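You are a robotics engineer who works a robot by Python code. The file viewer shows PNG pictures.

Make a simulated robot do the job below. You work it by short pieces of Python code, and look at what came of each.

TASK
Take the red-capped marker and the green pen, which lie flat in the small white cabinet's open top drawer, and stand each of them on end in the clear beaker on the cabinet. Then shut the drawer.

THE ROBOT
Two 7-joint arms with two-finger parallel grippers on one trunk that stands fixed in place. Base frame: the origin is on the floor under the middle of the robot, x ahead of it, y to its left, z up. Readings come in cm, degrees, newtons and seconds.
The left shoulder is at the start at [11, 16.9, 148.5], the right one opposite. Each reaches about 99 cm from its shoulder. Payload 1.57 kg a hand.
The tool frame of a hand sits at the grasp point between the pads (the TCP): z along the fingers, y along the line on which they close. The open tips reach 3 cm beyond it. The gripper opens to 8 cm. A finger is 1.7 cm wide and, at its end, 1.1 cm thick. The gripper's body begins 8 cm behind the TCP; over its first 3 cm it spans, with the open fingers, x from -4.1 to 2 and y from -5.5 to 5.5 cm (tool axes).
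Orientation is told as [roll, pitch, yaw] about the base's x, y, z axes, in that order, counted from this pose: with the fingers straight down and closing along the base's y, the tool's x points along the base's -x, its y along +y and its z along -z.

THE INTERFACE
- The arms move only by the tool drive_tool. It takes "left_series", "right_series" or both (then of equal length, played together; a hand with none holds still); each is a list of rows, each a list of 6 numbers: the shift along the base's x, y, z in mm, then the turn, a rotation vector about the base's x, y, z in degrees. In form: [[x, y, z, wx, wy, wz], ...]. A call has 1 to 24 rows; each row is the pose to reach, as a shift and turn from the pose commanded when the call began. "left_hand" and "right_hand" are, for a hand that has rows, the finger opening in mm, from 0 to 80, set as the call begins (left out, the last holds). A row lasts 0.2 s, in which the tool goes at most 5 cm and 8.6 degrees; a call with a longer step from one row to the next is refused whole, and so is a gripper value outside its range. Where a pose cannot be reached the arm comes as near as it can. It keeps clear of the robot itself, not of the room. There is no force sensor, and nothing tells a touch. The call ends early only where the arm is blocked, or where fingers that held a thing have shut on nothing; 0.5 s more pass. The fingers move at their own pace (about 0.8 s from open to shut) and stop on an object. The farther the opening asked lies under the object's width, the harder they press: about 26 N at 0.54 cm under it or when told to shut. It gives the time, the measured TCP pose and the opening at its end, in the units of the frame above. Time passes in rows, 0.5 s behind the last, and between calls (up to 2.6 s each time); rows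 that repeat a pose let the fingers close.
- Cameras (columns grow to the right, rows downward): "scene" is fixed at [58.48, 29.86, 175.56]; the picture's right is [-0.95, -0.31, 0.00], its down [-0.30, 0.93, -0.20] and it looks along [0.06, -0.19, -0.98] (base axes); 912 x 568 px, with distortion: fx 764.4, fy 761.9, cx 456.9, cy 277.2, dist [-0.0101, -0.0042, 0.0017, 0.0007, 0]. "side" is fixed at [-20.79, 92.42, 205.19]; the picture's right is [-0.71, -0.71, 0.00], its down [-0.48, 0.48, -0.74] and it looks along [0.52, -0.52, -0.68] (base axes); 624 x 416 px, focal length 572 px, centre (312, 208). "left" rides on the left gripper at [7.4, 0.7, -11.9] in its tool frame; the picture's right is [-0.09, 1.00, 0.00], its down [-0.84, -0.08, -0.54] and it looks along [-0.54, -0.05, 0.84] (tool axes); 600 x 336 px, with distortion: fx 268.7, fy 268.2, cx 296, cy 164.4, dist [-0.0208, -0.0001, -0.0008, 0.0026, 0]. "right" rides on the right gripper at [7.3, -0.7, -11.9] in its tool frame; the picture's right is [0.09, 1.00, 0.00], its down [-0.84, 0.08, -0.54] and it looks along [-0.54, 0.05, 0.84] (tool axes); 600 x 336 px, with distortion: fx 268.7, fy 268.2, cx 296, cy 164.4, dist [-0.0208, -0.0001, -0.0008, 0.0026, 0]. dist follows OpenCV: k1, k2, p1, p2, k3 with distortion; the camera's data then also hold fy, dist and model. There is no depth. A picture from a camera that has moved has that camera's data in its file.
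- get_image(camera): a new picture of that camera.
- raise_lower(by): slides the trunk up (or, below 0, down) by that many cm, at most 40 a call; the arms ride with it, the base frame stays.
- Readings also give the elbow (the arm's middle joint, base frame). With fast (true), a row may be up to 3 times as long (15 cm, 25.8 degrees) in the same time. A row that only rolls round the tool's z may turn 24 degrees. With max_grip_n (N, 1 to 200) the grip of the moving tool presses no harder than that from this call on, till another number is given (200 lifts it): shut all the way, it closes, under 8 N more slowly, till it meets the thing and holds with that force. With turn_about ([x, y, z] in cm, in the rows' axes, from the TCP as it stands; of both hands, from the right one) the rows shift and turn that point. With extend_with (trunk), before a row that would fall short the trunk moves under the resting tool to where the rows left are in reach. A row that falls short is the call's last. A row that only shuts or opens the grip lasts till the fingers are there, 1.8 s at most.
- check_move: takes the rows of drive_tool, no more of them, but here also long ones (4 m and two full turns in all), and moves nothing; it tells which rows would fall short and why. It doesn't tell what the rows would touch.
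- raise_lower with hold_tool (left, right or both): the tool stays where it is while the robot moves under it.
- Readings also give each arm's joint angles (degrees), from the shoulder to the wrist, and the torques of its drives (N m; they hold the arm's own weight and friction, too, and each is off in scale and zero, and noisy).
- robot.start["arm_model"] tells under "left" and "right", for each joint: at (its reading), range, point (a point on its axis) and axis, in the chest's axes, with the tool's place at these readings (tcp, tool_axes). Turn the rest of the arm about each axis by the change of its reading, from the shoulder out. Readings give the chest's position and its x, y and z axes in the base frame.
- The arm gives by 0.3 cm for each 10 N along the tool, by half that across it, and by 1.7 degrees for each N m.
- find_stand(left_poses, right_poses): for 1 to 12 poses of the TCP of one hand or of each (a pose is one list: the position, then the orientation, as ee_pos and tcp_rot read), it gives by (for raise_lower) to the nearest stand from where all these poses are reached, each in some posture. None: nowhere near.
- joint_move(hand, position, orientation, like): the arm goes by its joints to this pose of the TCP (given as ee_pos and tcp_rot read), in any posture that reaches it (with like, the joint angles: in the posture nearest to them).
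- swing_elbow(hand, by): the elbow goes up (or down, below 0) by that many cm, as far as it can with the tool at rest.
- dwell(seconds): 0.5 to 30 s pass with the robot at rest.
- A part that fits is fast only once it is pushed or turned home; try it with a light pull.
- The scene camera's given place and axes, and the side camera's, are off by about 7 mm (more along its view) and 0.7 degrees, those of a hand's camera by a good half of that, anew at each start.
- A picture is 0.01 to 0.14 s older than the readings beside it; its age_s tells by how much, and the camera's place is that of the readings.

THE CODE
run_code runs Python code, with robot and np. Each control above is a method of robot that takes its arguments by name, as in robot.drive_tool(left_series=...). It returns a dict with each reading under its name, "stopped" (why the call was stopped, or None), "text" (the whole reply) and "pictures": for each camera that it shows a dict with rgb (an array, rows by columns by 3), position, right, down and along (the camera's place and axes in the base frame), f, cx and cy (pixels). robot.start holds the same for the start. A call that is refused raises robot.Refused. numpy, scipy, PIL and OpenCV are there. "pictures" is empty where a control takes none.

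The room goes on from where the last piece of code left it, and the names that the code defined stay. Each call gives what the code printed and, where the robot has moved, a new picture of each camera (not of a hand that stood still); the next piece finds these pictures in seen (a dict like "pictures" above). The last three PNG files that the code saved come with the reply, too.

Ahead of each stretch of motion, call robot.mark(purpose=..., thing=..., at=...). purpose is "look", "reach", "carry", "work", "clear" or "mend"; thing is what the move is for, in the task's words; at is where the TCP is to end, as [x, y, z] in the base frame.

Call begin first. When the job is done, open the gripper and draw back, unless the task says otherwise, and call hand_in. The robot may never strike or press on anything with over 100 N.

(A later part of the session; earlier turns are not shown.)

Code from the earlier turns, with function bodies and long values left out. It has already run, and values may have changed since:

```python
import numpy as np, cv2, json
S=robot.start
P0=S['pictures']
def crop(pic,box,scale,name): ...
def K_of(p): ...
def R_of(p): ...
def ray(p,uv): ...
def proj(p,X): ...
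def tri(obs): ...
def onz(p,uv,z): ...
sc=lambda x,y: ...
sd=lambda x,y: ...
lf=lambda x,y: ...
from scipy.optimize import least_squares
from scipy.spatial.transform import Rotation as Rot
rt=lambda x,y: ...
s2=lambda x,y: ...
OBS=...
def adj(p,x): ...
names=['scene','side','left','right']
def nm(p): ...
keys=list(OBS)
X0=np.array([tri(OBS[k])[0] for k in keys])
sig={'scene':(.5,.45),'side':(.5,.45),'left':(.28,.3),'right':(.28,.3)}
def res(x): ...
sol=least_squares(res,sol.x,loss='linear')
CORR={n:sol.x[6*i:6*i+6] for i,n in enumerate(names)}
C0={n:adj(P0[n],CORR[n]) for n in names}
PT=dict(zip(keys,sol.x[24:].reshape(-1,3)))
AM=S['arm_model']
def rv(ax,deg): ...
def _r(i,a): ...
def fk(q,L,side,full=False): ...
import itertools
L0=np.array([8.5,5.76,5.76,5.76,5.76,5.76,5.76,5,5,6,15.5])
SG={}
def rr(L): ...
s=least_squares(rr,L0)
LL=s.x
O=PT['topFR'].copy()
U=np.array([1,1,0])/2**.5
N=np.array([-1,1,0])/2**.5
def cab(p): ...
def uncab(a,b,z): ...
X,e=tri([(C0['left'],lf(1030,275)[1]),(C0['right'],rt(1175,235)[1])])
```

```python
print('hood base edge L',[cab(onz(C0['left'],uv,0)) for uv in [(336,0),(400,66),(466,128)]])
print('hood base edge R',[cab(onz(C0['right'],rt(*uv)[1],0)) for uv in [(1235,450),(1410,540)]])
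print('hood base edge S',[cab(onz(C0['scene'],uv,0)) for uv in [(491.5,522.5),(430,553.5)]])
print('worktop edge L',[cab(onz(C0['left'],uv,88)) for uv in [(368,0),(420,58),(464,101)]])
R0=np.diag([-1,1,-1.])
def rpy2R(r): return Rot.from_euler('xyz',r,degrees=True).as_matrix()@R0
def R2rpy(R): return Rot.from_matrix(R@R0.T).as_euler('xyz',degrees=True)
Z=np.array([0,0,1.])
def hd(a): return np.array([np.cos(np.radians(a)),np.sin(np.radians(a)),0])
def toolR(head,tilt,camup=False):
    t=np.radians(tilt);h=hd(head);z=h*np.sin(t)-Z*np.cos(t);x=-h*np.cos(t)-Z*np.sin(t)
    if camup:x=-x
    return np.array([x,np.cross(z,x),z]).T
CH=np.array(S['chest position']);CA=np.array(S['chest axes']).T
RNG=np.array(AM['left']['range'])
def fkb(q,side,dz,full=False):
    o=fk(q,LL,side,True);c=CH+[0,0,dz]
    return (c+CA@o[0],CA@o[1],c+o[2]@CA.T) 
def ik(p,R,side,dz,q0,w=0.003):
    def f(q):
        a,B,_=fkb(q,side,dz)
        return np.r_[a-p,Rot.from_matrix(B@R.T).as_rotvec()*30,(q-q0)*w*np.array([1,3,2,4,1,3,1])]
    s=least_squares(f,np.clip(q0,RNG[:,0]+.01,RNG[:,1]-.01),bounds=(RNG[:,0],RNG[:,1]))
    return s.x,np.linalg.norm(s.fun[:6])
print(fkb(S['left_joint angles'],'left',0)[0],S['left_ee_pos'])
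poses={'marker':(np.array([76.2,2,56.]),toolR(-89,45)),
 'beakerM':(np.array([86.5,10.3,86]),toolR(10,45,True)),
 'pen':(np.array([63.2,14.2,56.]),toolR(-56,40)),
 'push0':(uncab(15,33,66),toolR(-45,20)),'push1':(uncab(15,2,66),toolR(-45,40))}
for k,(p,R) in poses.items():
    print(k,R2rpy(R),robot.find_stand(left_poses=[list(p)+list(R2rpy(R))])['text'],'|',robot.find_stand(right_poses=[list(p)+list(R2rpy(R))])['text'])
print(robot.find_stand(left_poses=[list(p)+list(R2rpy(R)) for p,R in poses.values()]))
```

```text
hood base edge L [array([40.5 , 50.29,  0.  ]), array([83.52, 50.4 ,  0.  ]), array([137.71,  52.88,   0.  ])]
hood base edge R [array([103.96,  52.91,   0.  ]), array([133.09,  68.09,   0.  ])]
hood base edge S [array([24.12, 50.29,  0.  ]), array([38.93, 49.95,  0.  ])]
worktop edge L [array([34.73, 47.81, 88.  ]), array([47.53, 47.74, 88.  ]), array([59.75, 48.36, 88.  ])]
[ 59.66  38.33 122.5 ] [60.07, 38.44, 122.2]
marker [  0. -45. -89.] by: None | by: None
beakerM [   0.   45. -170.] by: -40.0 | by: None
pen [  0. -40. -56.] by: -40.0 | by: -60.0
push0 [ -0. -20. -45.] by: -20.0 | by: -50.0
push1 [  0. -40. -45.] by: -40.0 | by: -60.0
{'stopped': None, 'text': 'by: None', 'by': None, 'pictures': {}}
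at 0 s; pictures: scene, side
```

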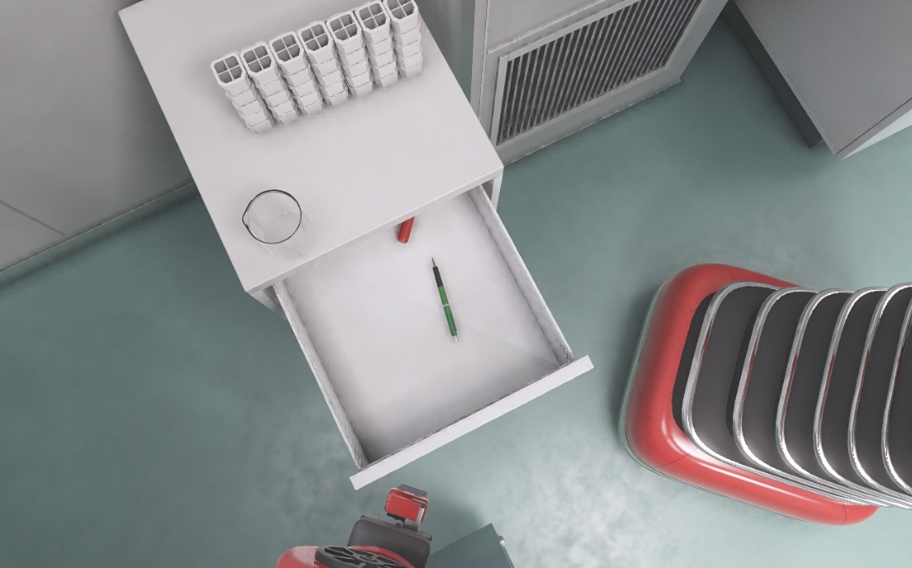

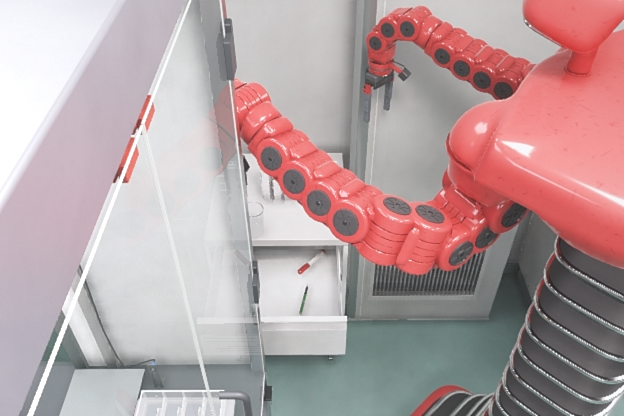

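```python
# finger tip corners in tool frame from the left picture
Rl=rpy2R(S['left_tcp_rot']);pl=np.array(S['left_ee_pos'])
for uv,y in [((227.5,128.5),-4),((231.5,148),-4),((356.3,117.3),4),((355.7,139),4),((186,262),-4),((398,250),4)]:
    o,v=ray(P0['left'],uv);o=Rl.T@(o-pl);v=Rl.T@v;print(uv,o+v*(y-o[1])/v[1],o+v*(3-o[2])/v[2])
BOX={'top':((0,39.5),(-47,0),(69.3,71.8)),'front':((1.6,38),(28.6,30.6),(50,68.6)),'sideL':((35.5,36.9),(-14,28.6),(52,65)),'sideR':((2.8,4.2),(-14,28.6),(52,65)),
 'cabL':((37.8,39.5),(-47,0),(0,70)),'cabR':((0,1.7),(-47,0),(0,70)),'floor':((3,37),(-14,28.6),(52,53.15)),'hood':((23.5,140),(47.7,140),(0,230)),'tall':((-66,-2),(-60,-20.5),(0,220)),'stack':((3,30),(-28,-18),(71,87.7))}
def boxd(P,b):
    lo=np.array([x[0] for x in b]);hi=np.array([x[1] for x in b]);d=np.maximum(lo-P,P-hi)
    return np.linalg.norm(np.maximum(d,0),axis=-1)+np.minimum(d.max(-1),0)
def grid(x,y,z,n=(3,3,3)): return np.array(list(itertools.product(*[np.linspace(a[0],a[1],k) for a,k in zip((x,y,z),n)])))
camR=np.array([[-.09,1,0],[-.84,-.08,-.54],[-.54,-.05,.84]]).T
def handpts(w):
    f=[grid((-.85,.85),(s*w/2,s*(w/2+1.1)),(-1,3),(2,2,5)) for s in(1,-1)]+[grid((-1.3,1.3),(s*w/2,s*(w/2+1.6)),(-8,-1),(2,2,6)) for s in(1,-1)]
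    return {'fing':np.vstack(f),'body':grid((-4.1,2.5),(-5.5,5.5),(-13,-8),(5,8,4)),'cam':grid((-3.1,3.1),(-2.2,2.2),(-2.6,.2))@camR.T+[7.4,.7,-11.9]}
BK=PT['beaker'].copy()
def clear(p,R,pts=None,w=4,show=4):
    parts={k:(p+v@R.T,0) for k,v in handpts(w).items()}
    parts['wrist']=(p-np.outer(np.linspace(14,21.5,5),R[:,2]),4.5)
    if pts is not None:
        a=pts[1:-2];parts['arm']=(np.vstack([a,(a[1:]+a[:-1])/2]),5.2)
    out=[]
    for k,(P,r) in parts.items():
        Pc=cab(P)
        for n,b in BOX.items(): out.append((round(float(boxd(Pc,b).min()-r),1),k,n))
        d=np.stack([np.linalg.norm(P[:,:2]-BK[:2],axis=1)-3.7,P[:,2]-BK[2]],-1);d[:,1]=np.maximum(d[:,1],71.8-P[:,2])
        out.append((round(float((np.linalg.norm(np.maximum(d,0),axis=1)+np.minimum(d.max(1),0)).min()-r),1),k,'beaker'))
    return sorted(out)[:show]
def graspR(head,tilt,roll): return rv(hd(head),roll)@toolR(head,tilt)
print(graspR(-90,0,10)[:,2])
tip=np.array([76.3,-0.6,53.9])
for dz in (-40,-46,-52):
  for head,tilt,roll in [(-86,40,8),(-78,40,0),(-78,40,7),(-72,40,5),(-72,40,8),(-72,45,5),(-66,40,5)]:
    R=graspR(head,tilt,roll);p=tip-3*R[:,2]
    q,e=ik(p,R,'left',dz,np.array([15,28,-8,0,30,-28,-60.]))
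    print(dz,head,tilt,roll,q.round(0),round(e,2),clear(p,R,fkb(q,'left',dz)[2])[1:])
```

```text
(227.5, 128.5) [ 1.19 -4.    2.4 ] [ 0.93 -4.19  3.  ]
(231.5, 148) [-0.02 -4.    2.22] [-0.44 -4.25  3.  ]
(356.3, 117.3) [0.06 4.   4.94] [0.92 3.61 3.  ]
(355.7, 139) [-1.57  4.    4.92] [-0.54  3.61  3.  ]
(186, 262) [-0.05 -4.   -5.92] [-11.3 -10.8   3. ]
(398, 250) [-1.89  4.   -4.5 ] [-11.4    7.44   3.  ]
[ 0.17  0.   -0.98]
-40 -86 40 8 [  -0.   26.    1.   -0.   43.  -23. -104.] 2.05 [(-0.1, 'body', 'top'), (2.2, 'wrist', 'top'), (4.7, 'cam', 'floor')]
-40 -78 40 0 [ -0.  26.   1.  -0.  42. -23. -92.] 2.35 [(0.5, 'body', 'top'), (1.9, 'wrist', 'top'), (5.1, 'cam', 'floor')]
-40 -78 40 7 [ -1.  25.   1.  -0.  43. -22. -97.] 0.49 [(0.8, 'body', 'top'), (2.7, 'wrist', 'top'), (4.8, 'cam', 'floor')]
-40 -72 40 5 [  9.  24.  -6.   2.  37. -22. -85.] 0.0 [(1.2, 'body', 'top'), (2.9, 'wrist', 'top'), (4.9, 'cam', 'floor')]
-40 -72 40 8 [ 18.  23. -12.   3.  29. -21. -82.] 0.0 [(1.3, 'body', 'top'), (3.2, 'wrist', 'top'), (4.7, 'cam', 'floor')]
-40 -72 45 5 [  8.  24.  -3.   1.  45. -21. -92.] 0.01 [(2.3, 'body', 'top'), (3.5, 'cam', 'floor'), (4.1, 'wrist', 'top')]
-40 -66 40 5 [ 23.  22. -15.   3.  24. -21. -73.] 0.0 [(1.6, 'body', 'top'), (3.3, 'wrist', 'top'), (4.9, 'cam', 'floor')]
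-46 -86 40 8 [   0.   27.    2.   -0.   42.  -25. -100.] 0.67 [(-0.1, 'body', 'top'), (2.2, 'wrist', 'top'), (4.7, 'cam', 'floor')]
-46 -78 40 0 [ -0.  28.   2.  -0.  41. -26. -89.] 1.01 [(0.5, 'body', 'top'), (1.9, 'wrist', 'top'), (5.1, 'cam', 'floor')]
-46 -78 40 7 [ 18.  25. -11.   3.  33. -24. -84.] 0.0 [(0.8, 'body', 'top'), (2.7, 'wrist', 'top'), (4.8, 'arm', 'front')]
-46 -72 40 5 [ 25.  25. -16.   3.  28. -23. -74.] 0.0 [(1.2, 'body', 'top'), (2.9, 'wrist', 'top'), (4.4, 'arm', 'front')]
-46 -72 40 8 [ 31.  24. -20.   4.  23. -23. -74.] 0.0 [(1.3, 'body', 'top'), (3.2, 'wrist', 'top'), (3.9, 'arm', 'front')]
-46 -72 45 5 [ 26.  23. -15.   4.  33. -23. -79.] 0.0 [(2.3, 'body', 'top'), (2.6, 'arm', 'front'), (3.5, 'cam', 'floor')]
-46 -66 40 5 [ 34.  24. -23.   3.  20. -22. -66.] 0.0 [(1.6, 'body', 'top'), (3.3, 'wrist', 'top'), (4.2, 'arm', 'front')]
-52 -86 40 8 [  9.  29.  -5.   1.  39. -27. -92.] 0.01 [(-0.1, 'body', 'top'), (2.2, 'wrist', 'top'), (4.1, 'arm', 'front')]
-52 -78 40 0 [  1.  30.   1.  -0.  40. -28. -84.] 0.12 [(0.5, 'body', 'top'), (1.9, 'wrist', 'top'), (4.9, 'arm', 'top')]
-52 -78 40 7 [ 26.  27. -16.   4.  31. -26. -77.] 0.0 [(0.8, 'body', 'top'), (2.4, 'arm', 'front'), (2.7, 'wrist', 'top')]
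-52 -72 40 5 [ 32.  26. -21.   4.  27. -25. -68.] 0.0 [(1.2, 'body', 'top'), (2.2, 'arm', 'front'), (2.9, 'wrist', 'top')]
-52 -72 40 8 [ 37.  26. -24.   4.  23. -24. -68.] 0.0 [(1.3, 'body', 'top'), (2.0, 'arm', 'front'), (3.2, 'wrist', 'top')]
-52 -72 45 5 [ 33.  25. -21.   4.  30. -25. -72.] 0.0 [(0.5, 'arm', 'front'), (2.3, 'body', 'top'), (3.5, 'cam', 'floor')]
-52 -66 40 5 [ 39.  26. -27.   3.  21. -23. -60.] 0.0 [(1.6, 'body', 'top'), (2.3, 'arm', 'front'), (3.3, 'wrist', 'top')]
at 0 s; pictures: none, as the robot has not moved
```

```python
from scipy.interpolate import PchipInterpolator, CubicSpline
from scipy.spatial.transform import RotationSpline
ST=dict(S)
def pose(side='left',st=None):
    st=st or ST;return np.array(st[side+'_ee_pos'],float),rpy2R(st[side+'_tcp_rot'])
def path(wps,vp=3.5,vr=7.0,n=None,ease=0.25):
    P=np.array([w[0] for w in wps]);Rs=Rot.from_matrix([w[1] for w in wps])
    seg=[max(np.linalg.norm(P[i+1]-P[i])/vp,np.degrees((Rs[i+1]*Rs[i].inv()).magnitude())/vr,1e-3)*(wps[i+1][2] if len(wps[i+1])>2 else 1) for i in range(len(P)-1)]
    t=np.r_[0,np.cumsum(seg)];T=t[-1]
    if n is None:n=max(2,int(np.ceil(T/(1-ease*0.7))))
    u=(np.arange(n)+.5)/n;v=np.minimum(1,0.3+0.7*np.minimum(u,1-u)/max(ease,1e-6));s=np.cumsum(v)/v.sum()*T
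    s=np.minimum(s,T)
    return list(zip(PchipInterpolator(t,P)(s),RotationSpline(t,Rs)(s).as_matrix()))
def rows(pth,base):
    p0,Rb=base
    r=[list(map(float,np.r_[(p-p0)*10,np.degrees(Rot.from_matrix(R@Rb.T).as_rotvec())])) for p,R in pth]
    full=[base]+list(pth)
    print('rows',len(r),'max step',round(max(np.linalg.norm(a[0]-b[0]) for a,b in zip(full,full[1:])),2),round(max(np.degrees(Rot.from_matrix(a[1]@b[1].T).magnitude()) for a,b in zip(full,full[1:])),2))
    return r
def sim(pth,side,dz,q,w=4,every=2,show=3):
    q=np.array(q,float)
    for i,(p,R) in enumerate(pth):
        q,e=ik(p,R,side,dz,q)
        if i%every==0 or i==len(pth)-1: print(i,p.round(1),q.round(0),round(e,2),clear(p,R,fkb(q,side,dz)[2],w,show))
    return q
def upd(r):
    global ST
    ST={**ST,**r};print(r['text']);return r
CH=CH+[0.4,0.05,-0.25]
RG=graspR(-80,45,5);tipG=np.array([76.0,-0.6,53.9])
pA=tipG-16*RG[:,2]+[0,0,50]
pl,Rl=pose('left');pr,Rr=pose('right')
mid=(pl*0.6+pA*0.4,Rot.from_rotvec(Rot.from_matrix(RG@Rl.T).as_rotvec()*0.25).as_matrix()@Rl)
PL=path([(pl,Rl),mid,(pA,RG)]);PR=path([(pr,Rr),(pr+[-8,0,0],Rr)],n=len(PL))
qA=sim(PL,'left',0,ST['left_joint angles'])
qR=sim(PR,'right',0,ST['right_joint angles'],8,5)
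for dz in (-10,-20,-30,-40,-45,-50):
    a=fkb(qA,'left',dz);b=fkb(qR,'right',dz);print(dz,clear(a[0],a[1],a[2],4,3),clear(b[0],b[1],b[2],8,2))
qG=sim(path([(pA-[0,0,50],RG),(tipG-3*RG[:,2],RG)],vp=2),'left',-50,qA,show=4)
rl=rows(PL,(pl,Rl));rr_=rows(PR,(pr,Rr))
print(robot.check_move(left_series=rl,right_series=rr_)['text'])
```

```text
0 [ 60.7  37.2 121.9] [ 75.  37. -32.   5.  22. -39.  -3.] 0.0 [(-0.6, 'arm', 'hood'), (2.5, 'cam', 'hood'), (7.3, 'body', 'hood')]
2 [ 62.6  33.1 120.9] [ 75.  36. -34.   5.  23. -38.  -5.] 0.0 [(1.2, 'arm', 'hood'), (5.5, 'cam', 'hood'), (11.0, 'body', 'hood')]
4 [ 65.   27.8 119.5] [ 73.  35. -36.   6.  23. -36. -10.] 0.0 [(3.3, 'arm', 'hood'), (9.4, 'cam', 'hood'), (14.1, 'wrist', 'hood')]
6 [ 67.   23.4 118.4] [ 69.  30. -36.   8.  14. -36. -20.] 0.0 [(5.0, 'arm', 'hood'), (12.8, 'cam', 'hood'), (16.2, 'wrist', 'hood')]
8 [ 68.9  19.4 117.4] [ 66.  29. -35.   8.  16. -34. -31.] 0.0 [(6.1, 'arm', 'hood'), (16.5, 'cam', 'hood'), (18.2, 'wrist', 'hood')]
10 [ 70.6  15.8 116.5] [ 61.  27. -33.   8.  19. -33. -43.] 0.0 [(6.9, 'arm', 'hood'), (19.2, 'cam', 'hood'), (20.0, 'wrist', 'hood')]
12 [ 71.9  12.9 115.8] [ 54.  27. -28.   7.  26. -32. -58.] 0.0 [(7.3, 'arm', 'hood'), (21.6, 'wrist', 'hood'), (22.1, 'cam', 'hood')]
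14 [ 72.7  11.1 115.4] [ 47.  27. -23.   7.  34. -32. -70.] 0.0 [(7.5, 'arm', 'hood'), (22.7, 'wrist', 'hood'), (24.5, 'cam', 'hood')]
16 [ 73.1  10.4 115.2] [ 42.  27. -20.   6.  39. -32. -78.] 0.0 [(7.6, 'arm', 'hood'), (23.2, 'wrist', 'hood'), (25.8, 'cam', 'hood')]
0 [ 67.6 -23.3 114.3] [ 49.  33. -28.   4.   8. -36.   9.] 0.0 [(0.6, 'body', 'tall'), (2.2, 'arm', 'tall'), (2.5, 'fing', 'tall')]
5 [ 65.2 -23.3 114.3] [ 59.  33. -34.   4.   9. -37.  12.] 0.0 [(2.2, 'body', 'tall'), (3.8, 'arm', 'tall'), (4.2, 'fing', 'tall')]
10 [ 62.4 -23.3 114.3] [ 62.  31. -36.   6.   5. -39.  12.] 1.28 [(4.3, 'body', 'tall'), (4.6, 'arm', 'tall'), (6.2, 'fing', 'tall')]
15 [ 60.  -23.3 114.3] [ 63.  32. -36.   5.   9. -39.  13.] 3.07 [(4.5, 'arm', 'tall'), (5.9, 'body', 'tall'), (7.8, 'fing', 'tall')]
16 [ 59.8 -23.3 114.3] [ 63.  33. -36.   5.  10. -39.  13.] 3.23 [(4.5, 'arm', 'tall'), (6.1, 'body', 'tall'), (8.0, 'fing', 'tall')]
-10 [(7.6, 'arm', 'hood'), (22.8, 'fing', 'beaker'), (23.2, 'wrist', 'hood')] [(3.4, 'body', 'tall'), (4.5, 'arm', 'tall')]
-20 [(7.6, 'arm', 'hood'), (13.9, 'fing', 'beaker'), (20.9, 'body', 'beaker')] [(3.4, 'body', 'tall'), (4.5, 'arm', 'tall')]
-30 [(7.6, 'arm', 'hood'), (8.3, 'fing', 'beaker'), (11.5, 'fing', 'top')] [(3.4, 'body', 'tall'), (4.5, 'arm', 'tall')]
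-40 [(3.5, 'fing', 'top'), (7.6, 'arm', 'hood'), (8.2, 'fing', 'beaker')] [(3.4, 'body', 'tall'), (4.5, 'arm', 'tall')]
-45 [(2.7, 'fing', 'top'), (7.3, 'cam', 'front'), (7.6, 'arm', 'hood')] [(3.4, 'body', 'tall'), (4.5, 'arm', 'tall')]
-50 [(3.6, 'cam', 'sideL'), (5.1, 'fing', 'top'), (6.7, 'cam', 'front')] [(3.4, 'body', 'tall'), (4.5, 'arm', 'tall')]
0 [73.2  9.7 64.5] [ 41.  27. -19.   6.  38. -31. -78.] 0.0 [(3.5, 'cam', 'sideL'), (5.0, 'fing', 'top'), (6.0, 'body', 'top'), (7.3, 'cam', 'front')]
2 [73.9  7.3 62. ] [ 37.  26. -18.   5.  37. -30. -79.] 0.0 [(3.6, 'body', 'top'), (4.4, 'cam', 'sideL'), (5.0, 'fing', 'top'), (5.5, 'arm', 'front')]
4 [74.6  4.6 59.2] [ 30.  26. -16.   5.  37. -29. -81.] 0.0 [(1.6, 'body', 'top'), (3.1, 'fing', 'floor'), (3.5, 'arm', 'front'), (4.9, 'fing', 'top')]
6 [75.3  2.1 56.7] [ 22.  26. -12.   4.  39. -27. -84.] 0.0 [(0.5, 'fing', 'floor'), (1.6, 'body', 'top'), (2.2, 'arm', 'front'), (4.0, 'wrist', 'top')]
7 [75.4  1.5 56. ] [ 20.  26. -11.   3.  39. -27. -85.] 0.0 [(-0.1, 'fing', 'floor'), (1.6, 'body', 'top'), (2.0, 'arm', 'front'), (3.5, 'cam', 'floor')]
rows 17 max step 2.98 6.86
rows 17 max step 0.57 0.0
right hand would fall short: row 9, 10, 11, 12, 13, 14, 15, 16, 17 (row 9: joint 3, 6 at its end (1 is at the shoulder); short by 0.3 cm and 0.0 degrees; no clear posture reaches the last pose from here; it does with the tool turned by [-11.0, 11.0, 0.0] degrees about the base axes; with extend_with the robot looks for a place from which the rows are in reach)
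at 0 s; pictures: scene, side
```

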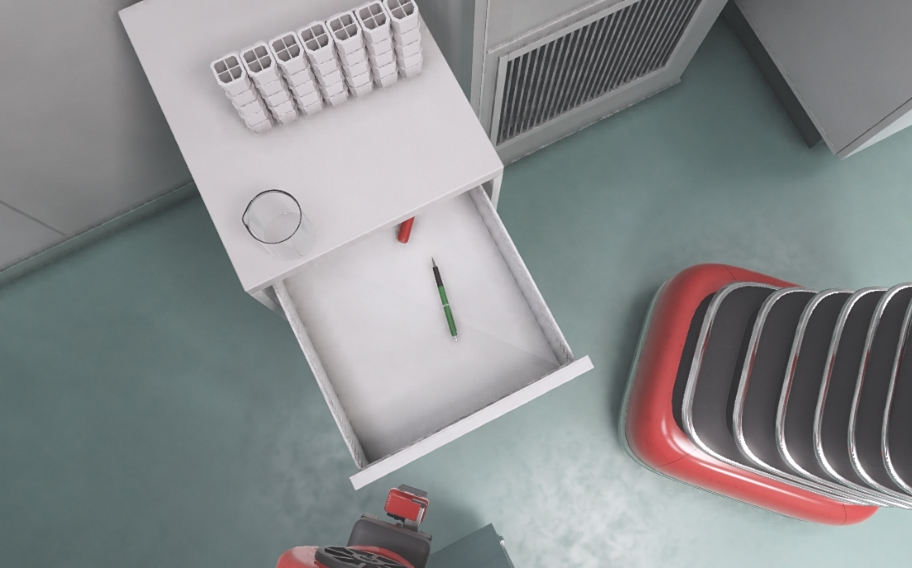

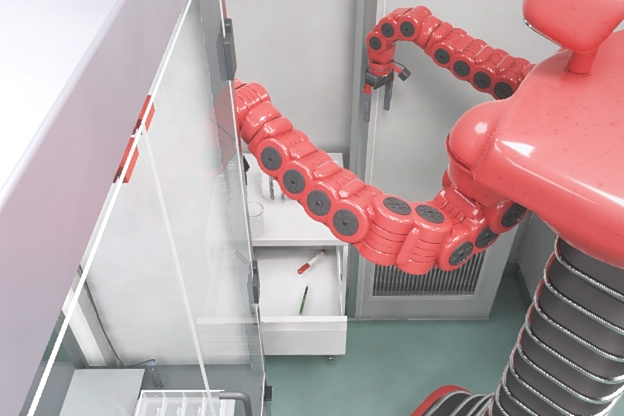

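```python
PR=path([(pr,Rr),(pr+[-7,0,-9],Rr)],n=len(PL))
qR=sim(PR,'right',0,ST['right_joint angles'],8,8)
rr_=rows(PR,(pr,Rr))
c=robot.check_move(left_series=rl,right_series=rr_);print(c['text'])
if 'would fall short' not in c['text']:
    robot.mark(purpose='reach',thing='red-capped marker',at=[float(x) for x in (tipG-3*RG[:,2]).round(1)])
    r=upd(robot.drive_tool(left_series=rl,right_series=rr_,left_hand=40))
```

```text
0 [ 67.6 -23.3 114. ] [ 49.  33. -28.   4.   8. -36.   9.] 0.0 [(0.6, 'body', 'tall'), (2.1, 'arm', 'tall'), (2.5, 'fing', 'tall')]
8 [ 64.1 -23.3 109.4] [ 59.  26. -36.   8. -13. -39.   7.] 0.27 [(3.1, 'body', 'tall'), (4.4, 'arm', 'tall'), (5.0, 'fing', 'tall')]
16 [ 60.8 -23.3 105.3] [ 58.  22. -36.   9. -24. -39.   2.] 2.63 [(4.4, 'arm', 'tall'), (5.4, 'body', 'tall'), (7.3, 'fing', 'tall')]
rows 17 max step 0.81 0.0
right hand would fall short: row 10, 11, 12, 13, 14, 15, 16, 17 (row 10: joint 3, 6 at its end (1 is at the shoulder); short by 0.8 cm and 0.0 degrees; the last pose is in reach with the trunk moved by 5.0 cm; with extend_with the robot looks for a place from which the rows are in reach)
at 0 s; pictures: scene, side
```

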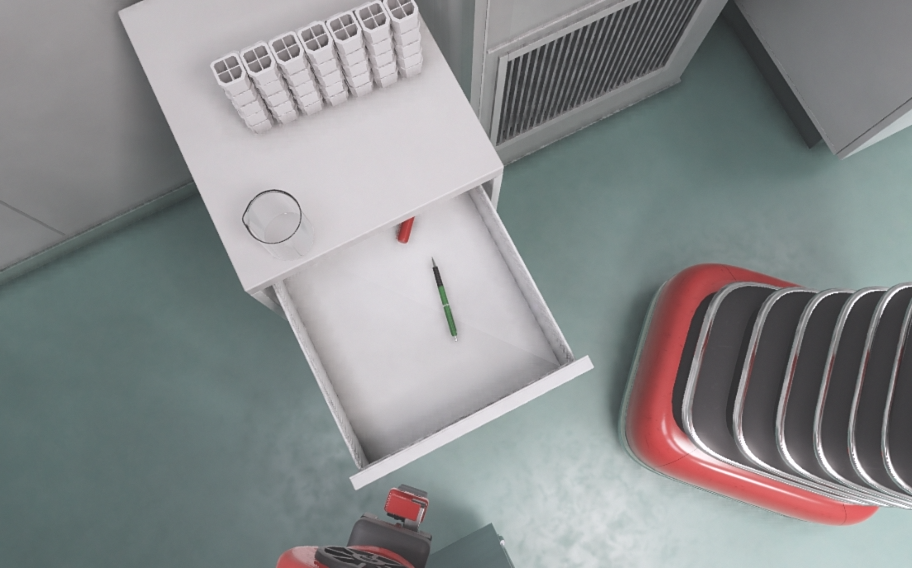

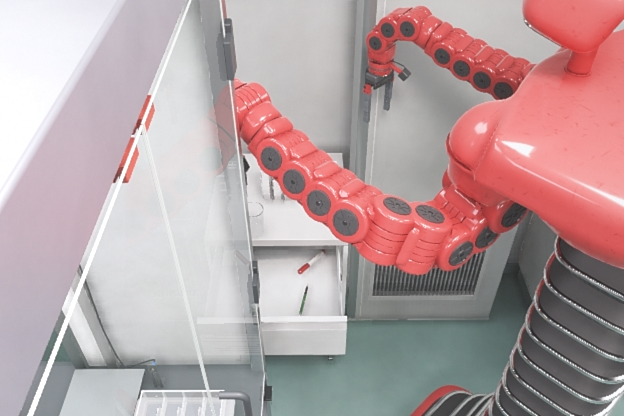

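```python
for d,rot in [([-4,0,0],[0,0,0]),([-6,0,2],[0,0,0]),([-6,-1,4],[0,0,0]),([-6,0,-14],[0,0,0]),([-7,0,0],[-8,5,0]),([-6,0,2],[0,-6,0]),([-4,0,0],[0,0,-30]),([-6,0,0],[-5,3,0])]:
    R=Rot.from_rotvec(rot,degrees=True).as_matrix()@Rr
    q=np.array(ST['right_joint angles'])
    PR=path([(pr,Rr),(pr+d,R)],n=len(PL))
    for p_,R_ in PR: q,e=ik(p_,R_,'right',0,q)
    b=fkb(qR,'right',-52)
    print(d,rot,q.round(0),round(e,2),clear(pr+d-[0,0,52],R,fkb(q,'right',-52)[2],8,3))
    print('   ',robot.check_move(left_series=rl,right_series=rows(PR,(pr,Rr)))['text'][:160])
```

```text
[-4, 0, 0] [0, 0, 0] [ 61.  31. -36.   7.   2. -39.  12.] 0.2 [(3.3, 'body', 'tall'), (3.5, 'body', 'cabR'), (3.5, 'body', 'top')]
rows 17 max step 0.28 0.0
    every row is in reach
[-6, 0, 2] [0, 0, 0] [ 63.  33. -36.   6.  12. -39.  14.] 1.44 [(4.7, 'body', 'tall'), (4.8, 'arm', 'tall'), (4.9, 'body', 'top')]
rows 17 max step 0.45 0.0
    right hand would fall short: row 12, 13, 14, 15, 16, 17 (row 12: joint 3, 6 at its end (1 is at the shoulder); short by 0.3 cm and 0.0 degrees; no clear posture
[-6, -1, 4] [0, 0, 0] [ 66.  35. -36.   5.  17. -39.  14.] 0.98 [(4.0, 'body', 'tall'), (4.6, 'arm', 'tall'), (5.9, 'fing', 'tall')]
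rows 17 max step 0.52 0.0
    right hand would fall short: row 14, 15, 16, 17 (row 14: joint 3, 6 at its end (1 is at the shoulder); short by 0.8 cm and 0.0 degrees; no clear posture reaches
[-6, 0, -14] [0, 0, 0] [ 51.  15. -36.  14. -49. -39. -13.] 0.0 [(4.7, 'body', 'tall'), (4.9, 'body', 'cabR'), (6.2, 'arm', 'tall')]
rows 17 max step 1.09 0.0
    every row is in reach
[-7, 0, 0] [-8, 5, 0] [ 58.  34. -36.   4.   7. -39.  15.] 1.33 [(3.9, 'body', 'top'), (4.2, 'body', 'cabR'), (5.7, 'body', 'tall')]
rows 17 max step 0.5 0.67
    right hand would fall short: row 13, 14, 15, 16, 17 (row 13: joint 3, 6 at its end (1 is at the shoulder); short by 0.7 cm and 1.0 degrees; the last pose is in 
[-6, 0, 2] [0, -6, 0] [ 63.  32. -36.   7.   7. -39.  12.] 3.37 [(4.5, 'arm', 'tall'), (5.3, 'body', 'tall'), (5.5, 'body', 'top')]
rows 17 max step 0.45 0.43
    right hand would fall short: row 9, 10, 11, 12, 13, 14, 15, 16, 17 (row 9: joint 3, 6 at its end (1 is at the shoulder); short by 0.3 cm and 1.0 degrees; no cle
[-4, 0, 0] [0, 0, -30] [ 61.  31. -36.   7.   2. -39.  42.] 0.2 [(3.9, 'body', 'cabR'), (3.9, 'body', 'top'), (4.5, 'fing', 'cabR')]
rows 17 max step 0.28 2.14
    every row is in reach
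[-6, 0, 0] [-5, 3, 0] [ 60.  33. -36.   5.   6. -39.  14.] 1.07 [(3.9, 'body', 'top'), (4.1, 'body', 'cabR'), (4.9, 'body', 'tall')]
rows 17 max step 0.43 0.42
    right hand would fall short: row 14, 15, 16, 17 (row 14: joint 3, 6 at its end (1 is at the shoulder); short by 0.7 cm and 1.0 degrees; the last pose is in reac
at 0 s; pictures: scene, side
```

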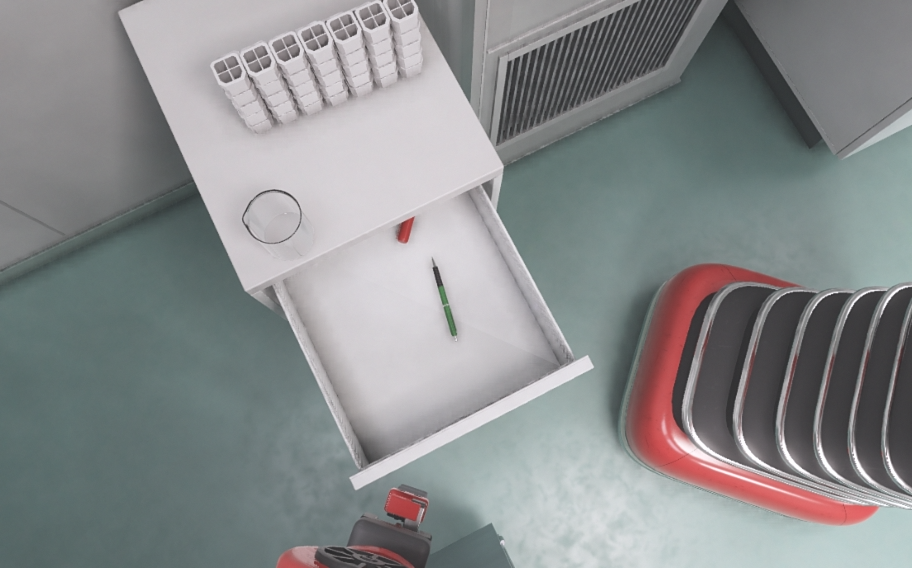

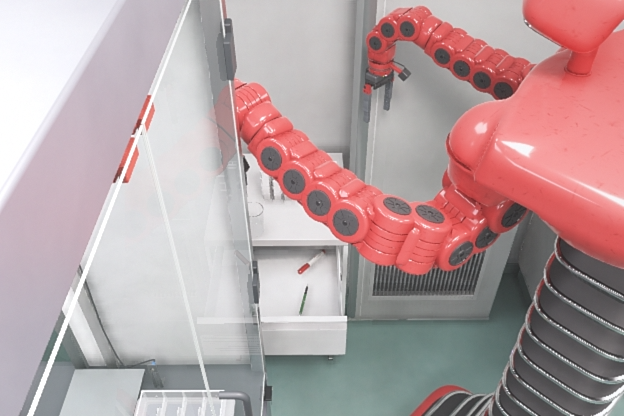

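```python
PR=path([(pr,Rr),(pr+[-3.8,0,0],Rr)],n=len(PL));rr_=rows(PR,(pr,Rr))
robot.mark(purpose='reach',thing='red-capped marker',at=[float(x) for x in (tipG-3*RG[:,2]).round(1)])
r=upd(robot.drive_tool(left_series=rl,right_series=rr_,left_hand=40))
print(pA,R2rpy(RG))
```

```text
rows 17 max step 0.27 0.0
time: 5.0
left_ee_pos: [72.86, 10.31, 115.37]
left_tcp_rot: [6.9, -44.9, -84.7]
left_gripper_width: 3.98
left_joint angles: [42.7, 26.9, -20.0, 6.3, 38.6, -31.9, -77.3]
left_joint torques: [0.11, 13.84, -0.83, 3.59, 1.35, 0.15, 0.0]
left_elbow: [48.41, 29.05, 130.21]
right_ee_pos: [63.95, -23.21, 114.33]
right_tcp_rot: [0.0, 0.0, 0.0]
right_gripper_width: 7.99
right_joint angles: [62.5, 30.7, -36.7, 6.5, 2.3, -38.8, 12.0]
right_joint torques: [-0.38, 8.32, 0.87, 3.38, -0.12, 0.07, -0.01]
right_elbow: [44.45, -27.22, 136.89]
left joints allow a turn about the tool's z of: [90.0, -270.0]
right joints allow a turn about the tool's z of: [160.0, -180.0]
trunk travel left (down, up): [-79.9, 9.1]
chest position: [0.5, -0.03, 139.8]
chest axes: [[1.0, 0.0, -0.0033], [0.0, 1.0, 0.0], [0.0033, 0.0, 1.0]]
[ 73.06  10.37 115.17] [  7.05 -44.78 -84.98]
at 5 s; pictures: scene, right, left, side
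```

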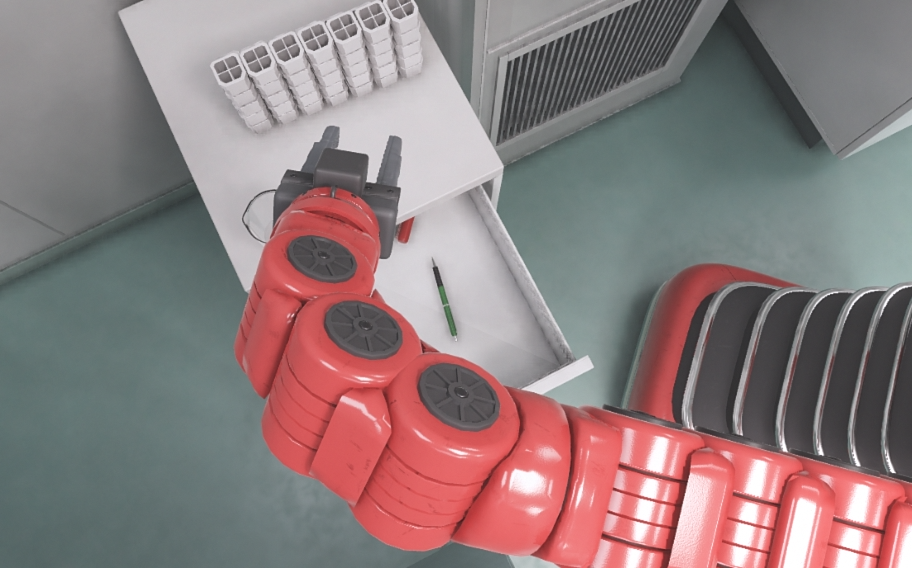

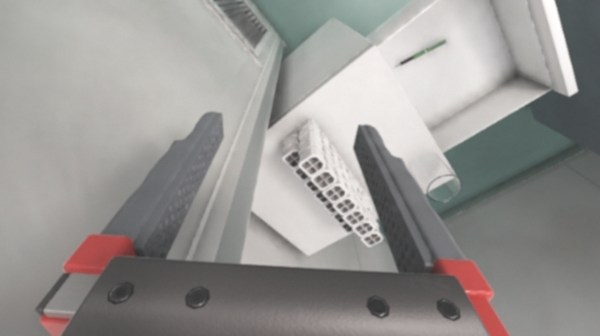

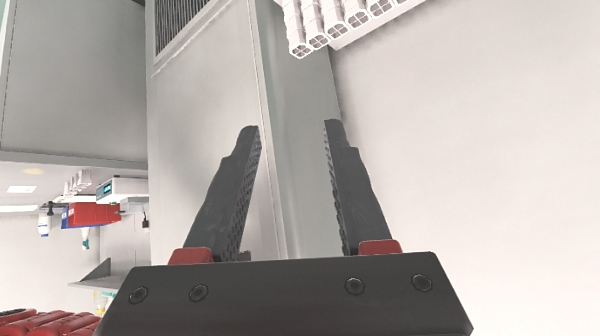

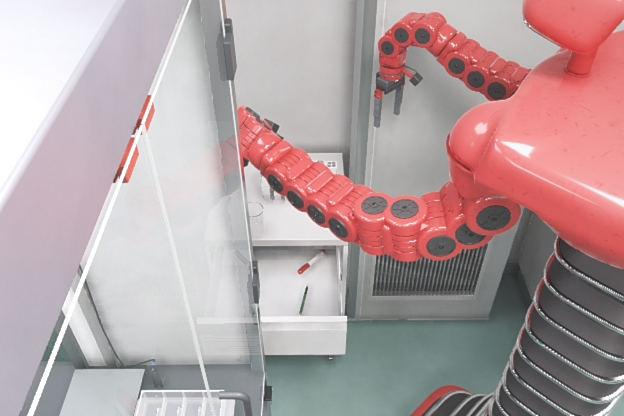

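```python
P1=dict(seen);ST1=dict(ST)
CH0=np.array(ST['chest position']);CH=CH0+[0.3,0.05,-0.25]
def dzn(): return ST['chest position'][2]-CH0[2]
a=fkb(ST['left_joint angles'],'left',0);print(a[0],ST['left_ee_pos'])
im=P1['scene']['rgb'].copy()
for X in a[2][1:-1]:
    uv=proj(C0['scene'],X)[0];d=(X-C0['scene']['position'])@C0['scene']['along']
    if abs(uv[0])<3000: cv2.circle(im,(int(uv[0]),int(uv[1])),int(5*764/d),(0,255,0),1)
p,R=pose()
for k,v in handpts(4).items():
    for uv in proj(C0['scene'],p+v@R.T): cv2.circle(im,(int(uv[0]),int(uv[1])),1,(0,0,255),-1)
crop(im,(180,80,700,568),2,'a.png')
for dz in (-30,-38,-44,-50): print(clear(p+[0,0,dz],R,a[2]+[0,0,dz]))
r=upd(robot.raise_lower(by=-37))
```

```text
[ 72.83  10.3  115.32] [72.86, 10.31, 115.37]
[(7.6, 'arm', 'hood'), (8.6, 'fing', 'beaker'), (11.7, 'fing', 'top'), (13.6, 'body', 'beaker')]
[(4.9, 'fing', 'top'), (7.6, 'arm', 'hood'), (8.4, 'fing', 'beaker'), (9.6, 'body', 'beaker')]
[(2.8, 'fing', 'top'), (7.6, 'arm', 'hood'), (7.7, 'cam', 'front'), (8.3, 'body', 'beaker')]
[(3.9, 'cam', 'sideL'), (5.2, 'fing', 'top'), (6.6, 'cam', 'front'), (7.0, 'body', 'top')]
time: 9.9
left_ee_pos: [72.76, 10.39, 78.2]
left_tcp_rot: [6.9, -44.9, -84.7]
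left_gripper_width: 3.98
left_joint angles: [42.1, 26.9, -19.6, 6.4, 38.6, -32.0, -77.4]
left_joint torques: [-0.45, 14.05, -0.66, 3.27, 1.27, 0.08, 0.0]
left_elbow: [48.75, 29.21, 93.72]
right_ee_pos: [63.82, -23.33, 77.2]
right_tcp_rot: [0.0, 0.1, 0.0]
right_gripper_width: 7.99
right_joint angles: [62.0, 30.5, -36.5, 6.6, 1.6, -38.9, 11.8]
right_joint torques: [-0.49, 8.39, 0.31, 3.4, 0.04, -0.11, -0.03]
right_elbow: [44.74, -27.17, 99.63]
trunk travel left (down, up): [-42.9, 46.1]
chest position: [0.45, 0.06, 102.95]
chest axes: [[1.0, 0.0, -0.0034], [0.0, 1.0, 0.0001], [0.0034, -0.0001, 1.0]]
at 10 s; pictures: scene, right, left, side, a.png
```

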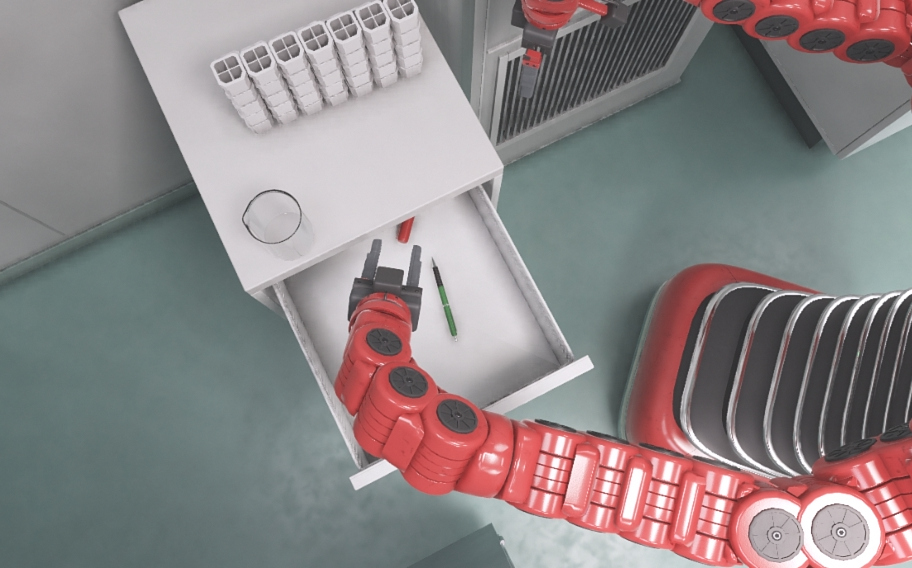

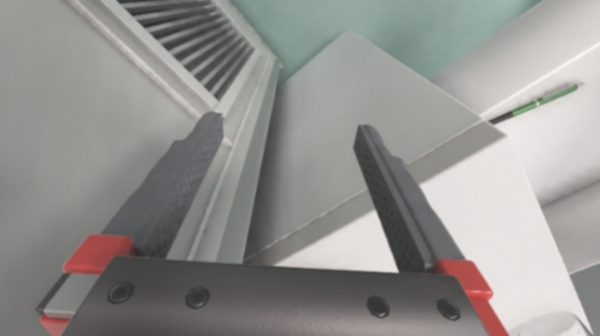

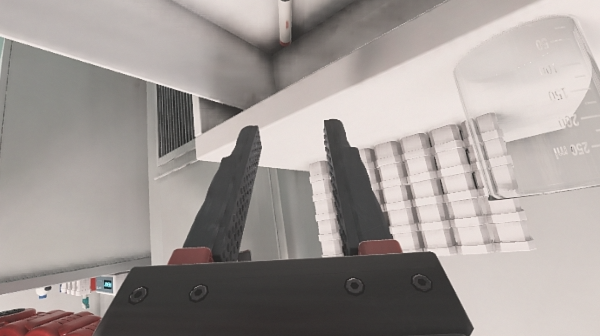

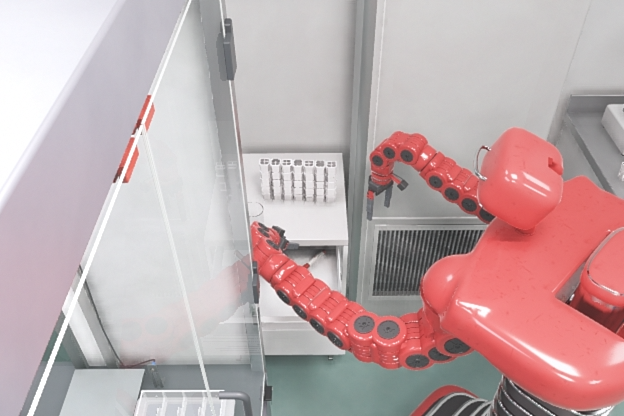

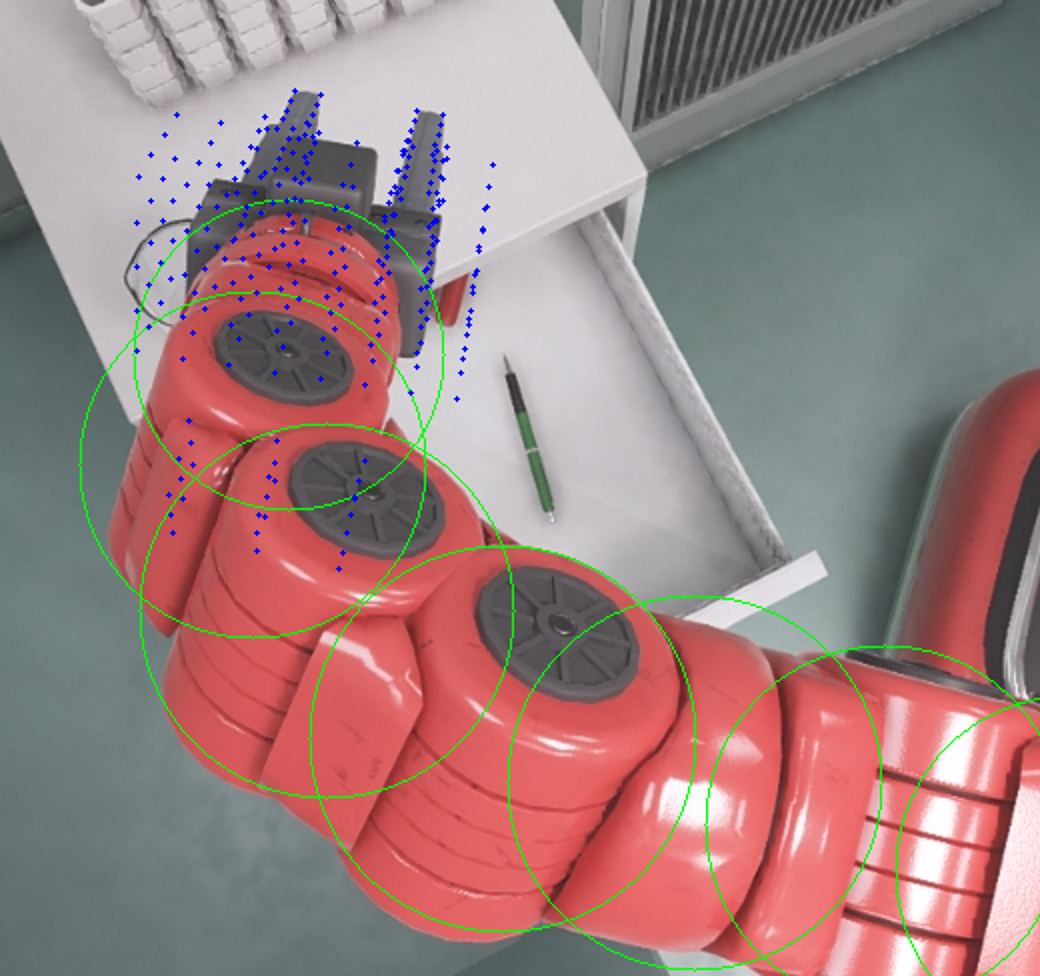

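```python
P2=dict(seen);ST2=dict(ST)
r=upd(robot.raise_lower(by=-13))
```

```text
time: 12.1
left_ee_pos: [72.75, 10.34, 65.29]
left_tcp_rot: [6.8, -44.9, -84.7]
left_gripper_width: 3.98
left_joint angles: [42.5, 27.1, -19.9, 6.1, 38.9, -31.8, -77.3]
left_joint torques: [-0.47, 13.88, -0.57, 3.64, 1.36, 0.13, 0.01]
left_elbow: [48.72, 29.29, 80.77]
right_ee_pos: [63.8, -23.26, 64.28]
right_tcp_rot: [0.0, 0.1, 0.0]
right_gripper_width: 7.99
right_joint angles: [61.8, 30.9, -36.2, 6.4, 2.8, -38.8, 12.0]
right_joint torques: [-0.31, 8.23, 1.0, 4.23, 0.0, -0.11, 0.0]
right_elbow: [44.81, -27.28, 86.92]
trunk travel left (down, up): [-29.9, 59.1]
chest position: [0.27, 0.01, 89.75]
chest axes: [[1.0, 0.0, -0.0034], [0.0, 1.0, 0.0], [0.0034, 0.0, 1.0]]
at 12 s; pictures: scene, right, left, side
```

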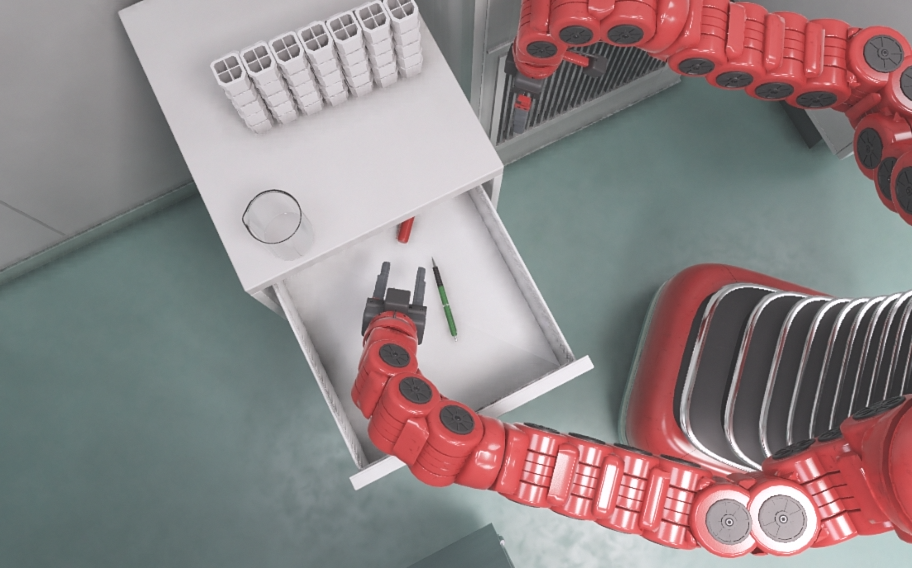

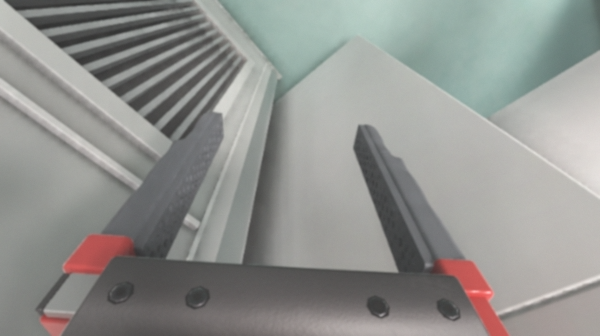

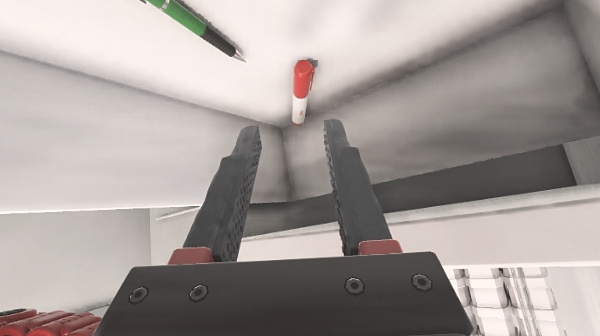

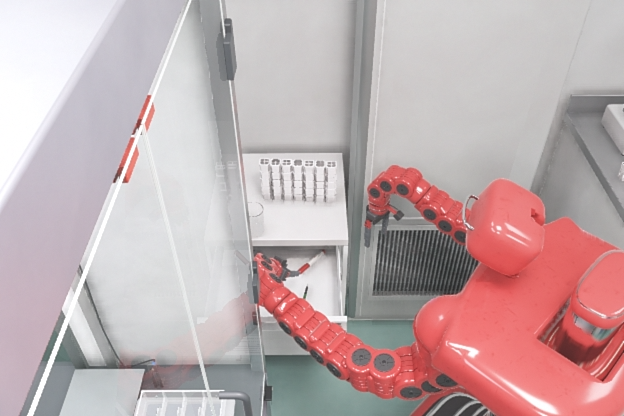

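```python
P3=dict(seen);ST3=dict(ST)
crop(P3['left'],(200,20,360,160),8,'a.png')
crop(P3['left'],(120,0,260,80),8,'b.png')
crop(P2['left'],(170,0,600,260),3,'c.png')
print({k:v for k,v in P3['left'].items() if k!='rgb'})
```

```text
{'position': array([70.8 , 23.78, 68.53]), 'right': array([0.98, 0.11, 0.15]), 'down': array([-0.12, -0.23,  0.96]), 'along': array([ 0.14, -0.97, -0.22]), 'f': 268.7, 'cx': 296.0, 'cy': 164.4, 'fy': 268.2, 'dist': array([-0.02, -0.  , -0.  ,  0.  ,  0.  ]), 'model': 'radial', 'age_s': 0.02}
at 12 s; pictures: a.png, b.png, c.png
```

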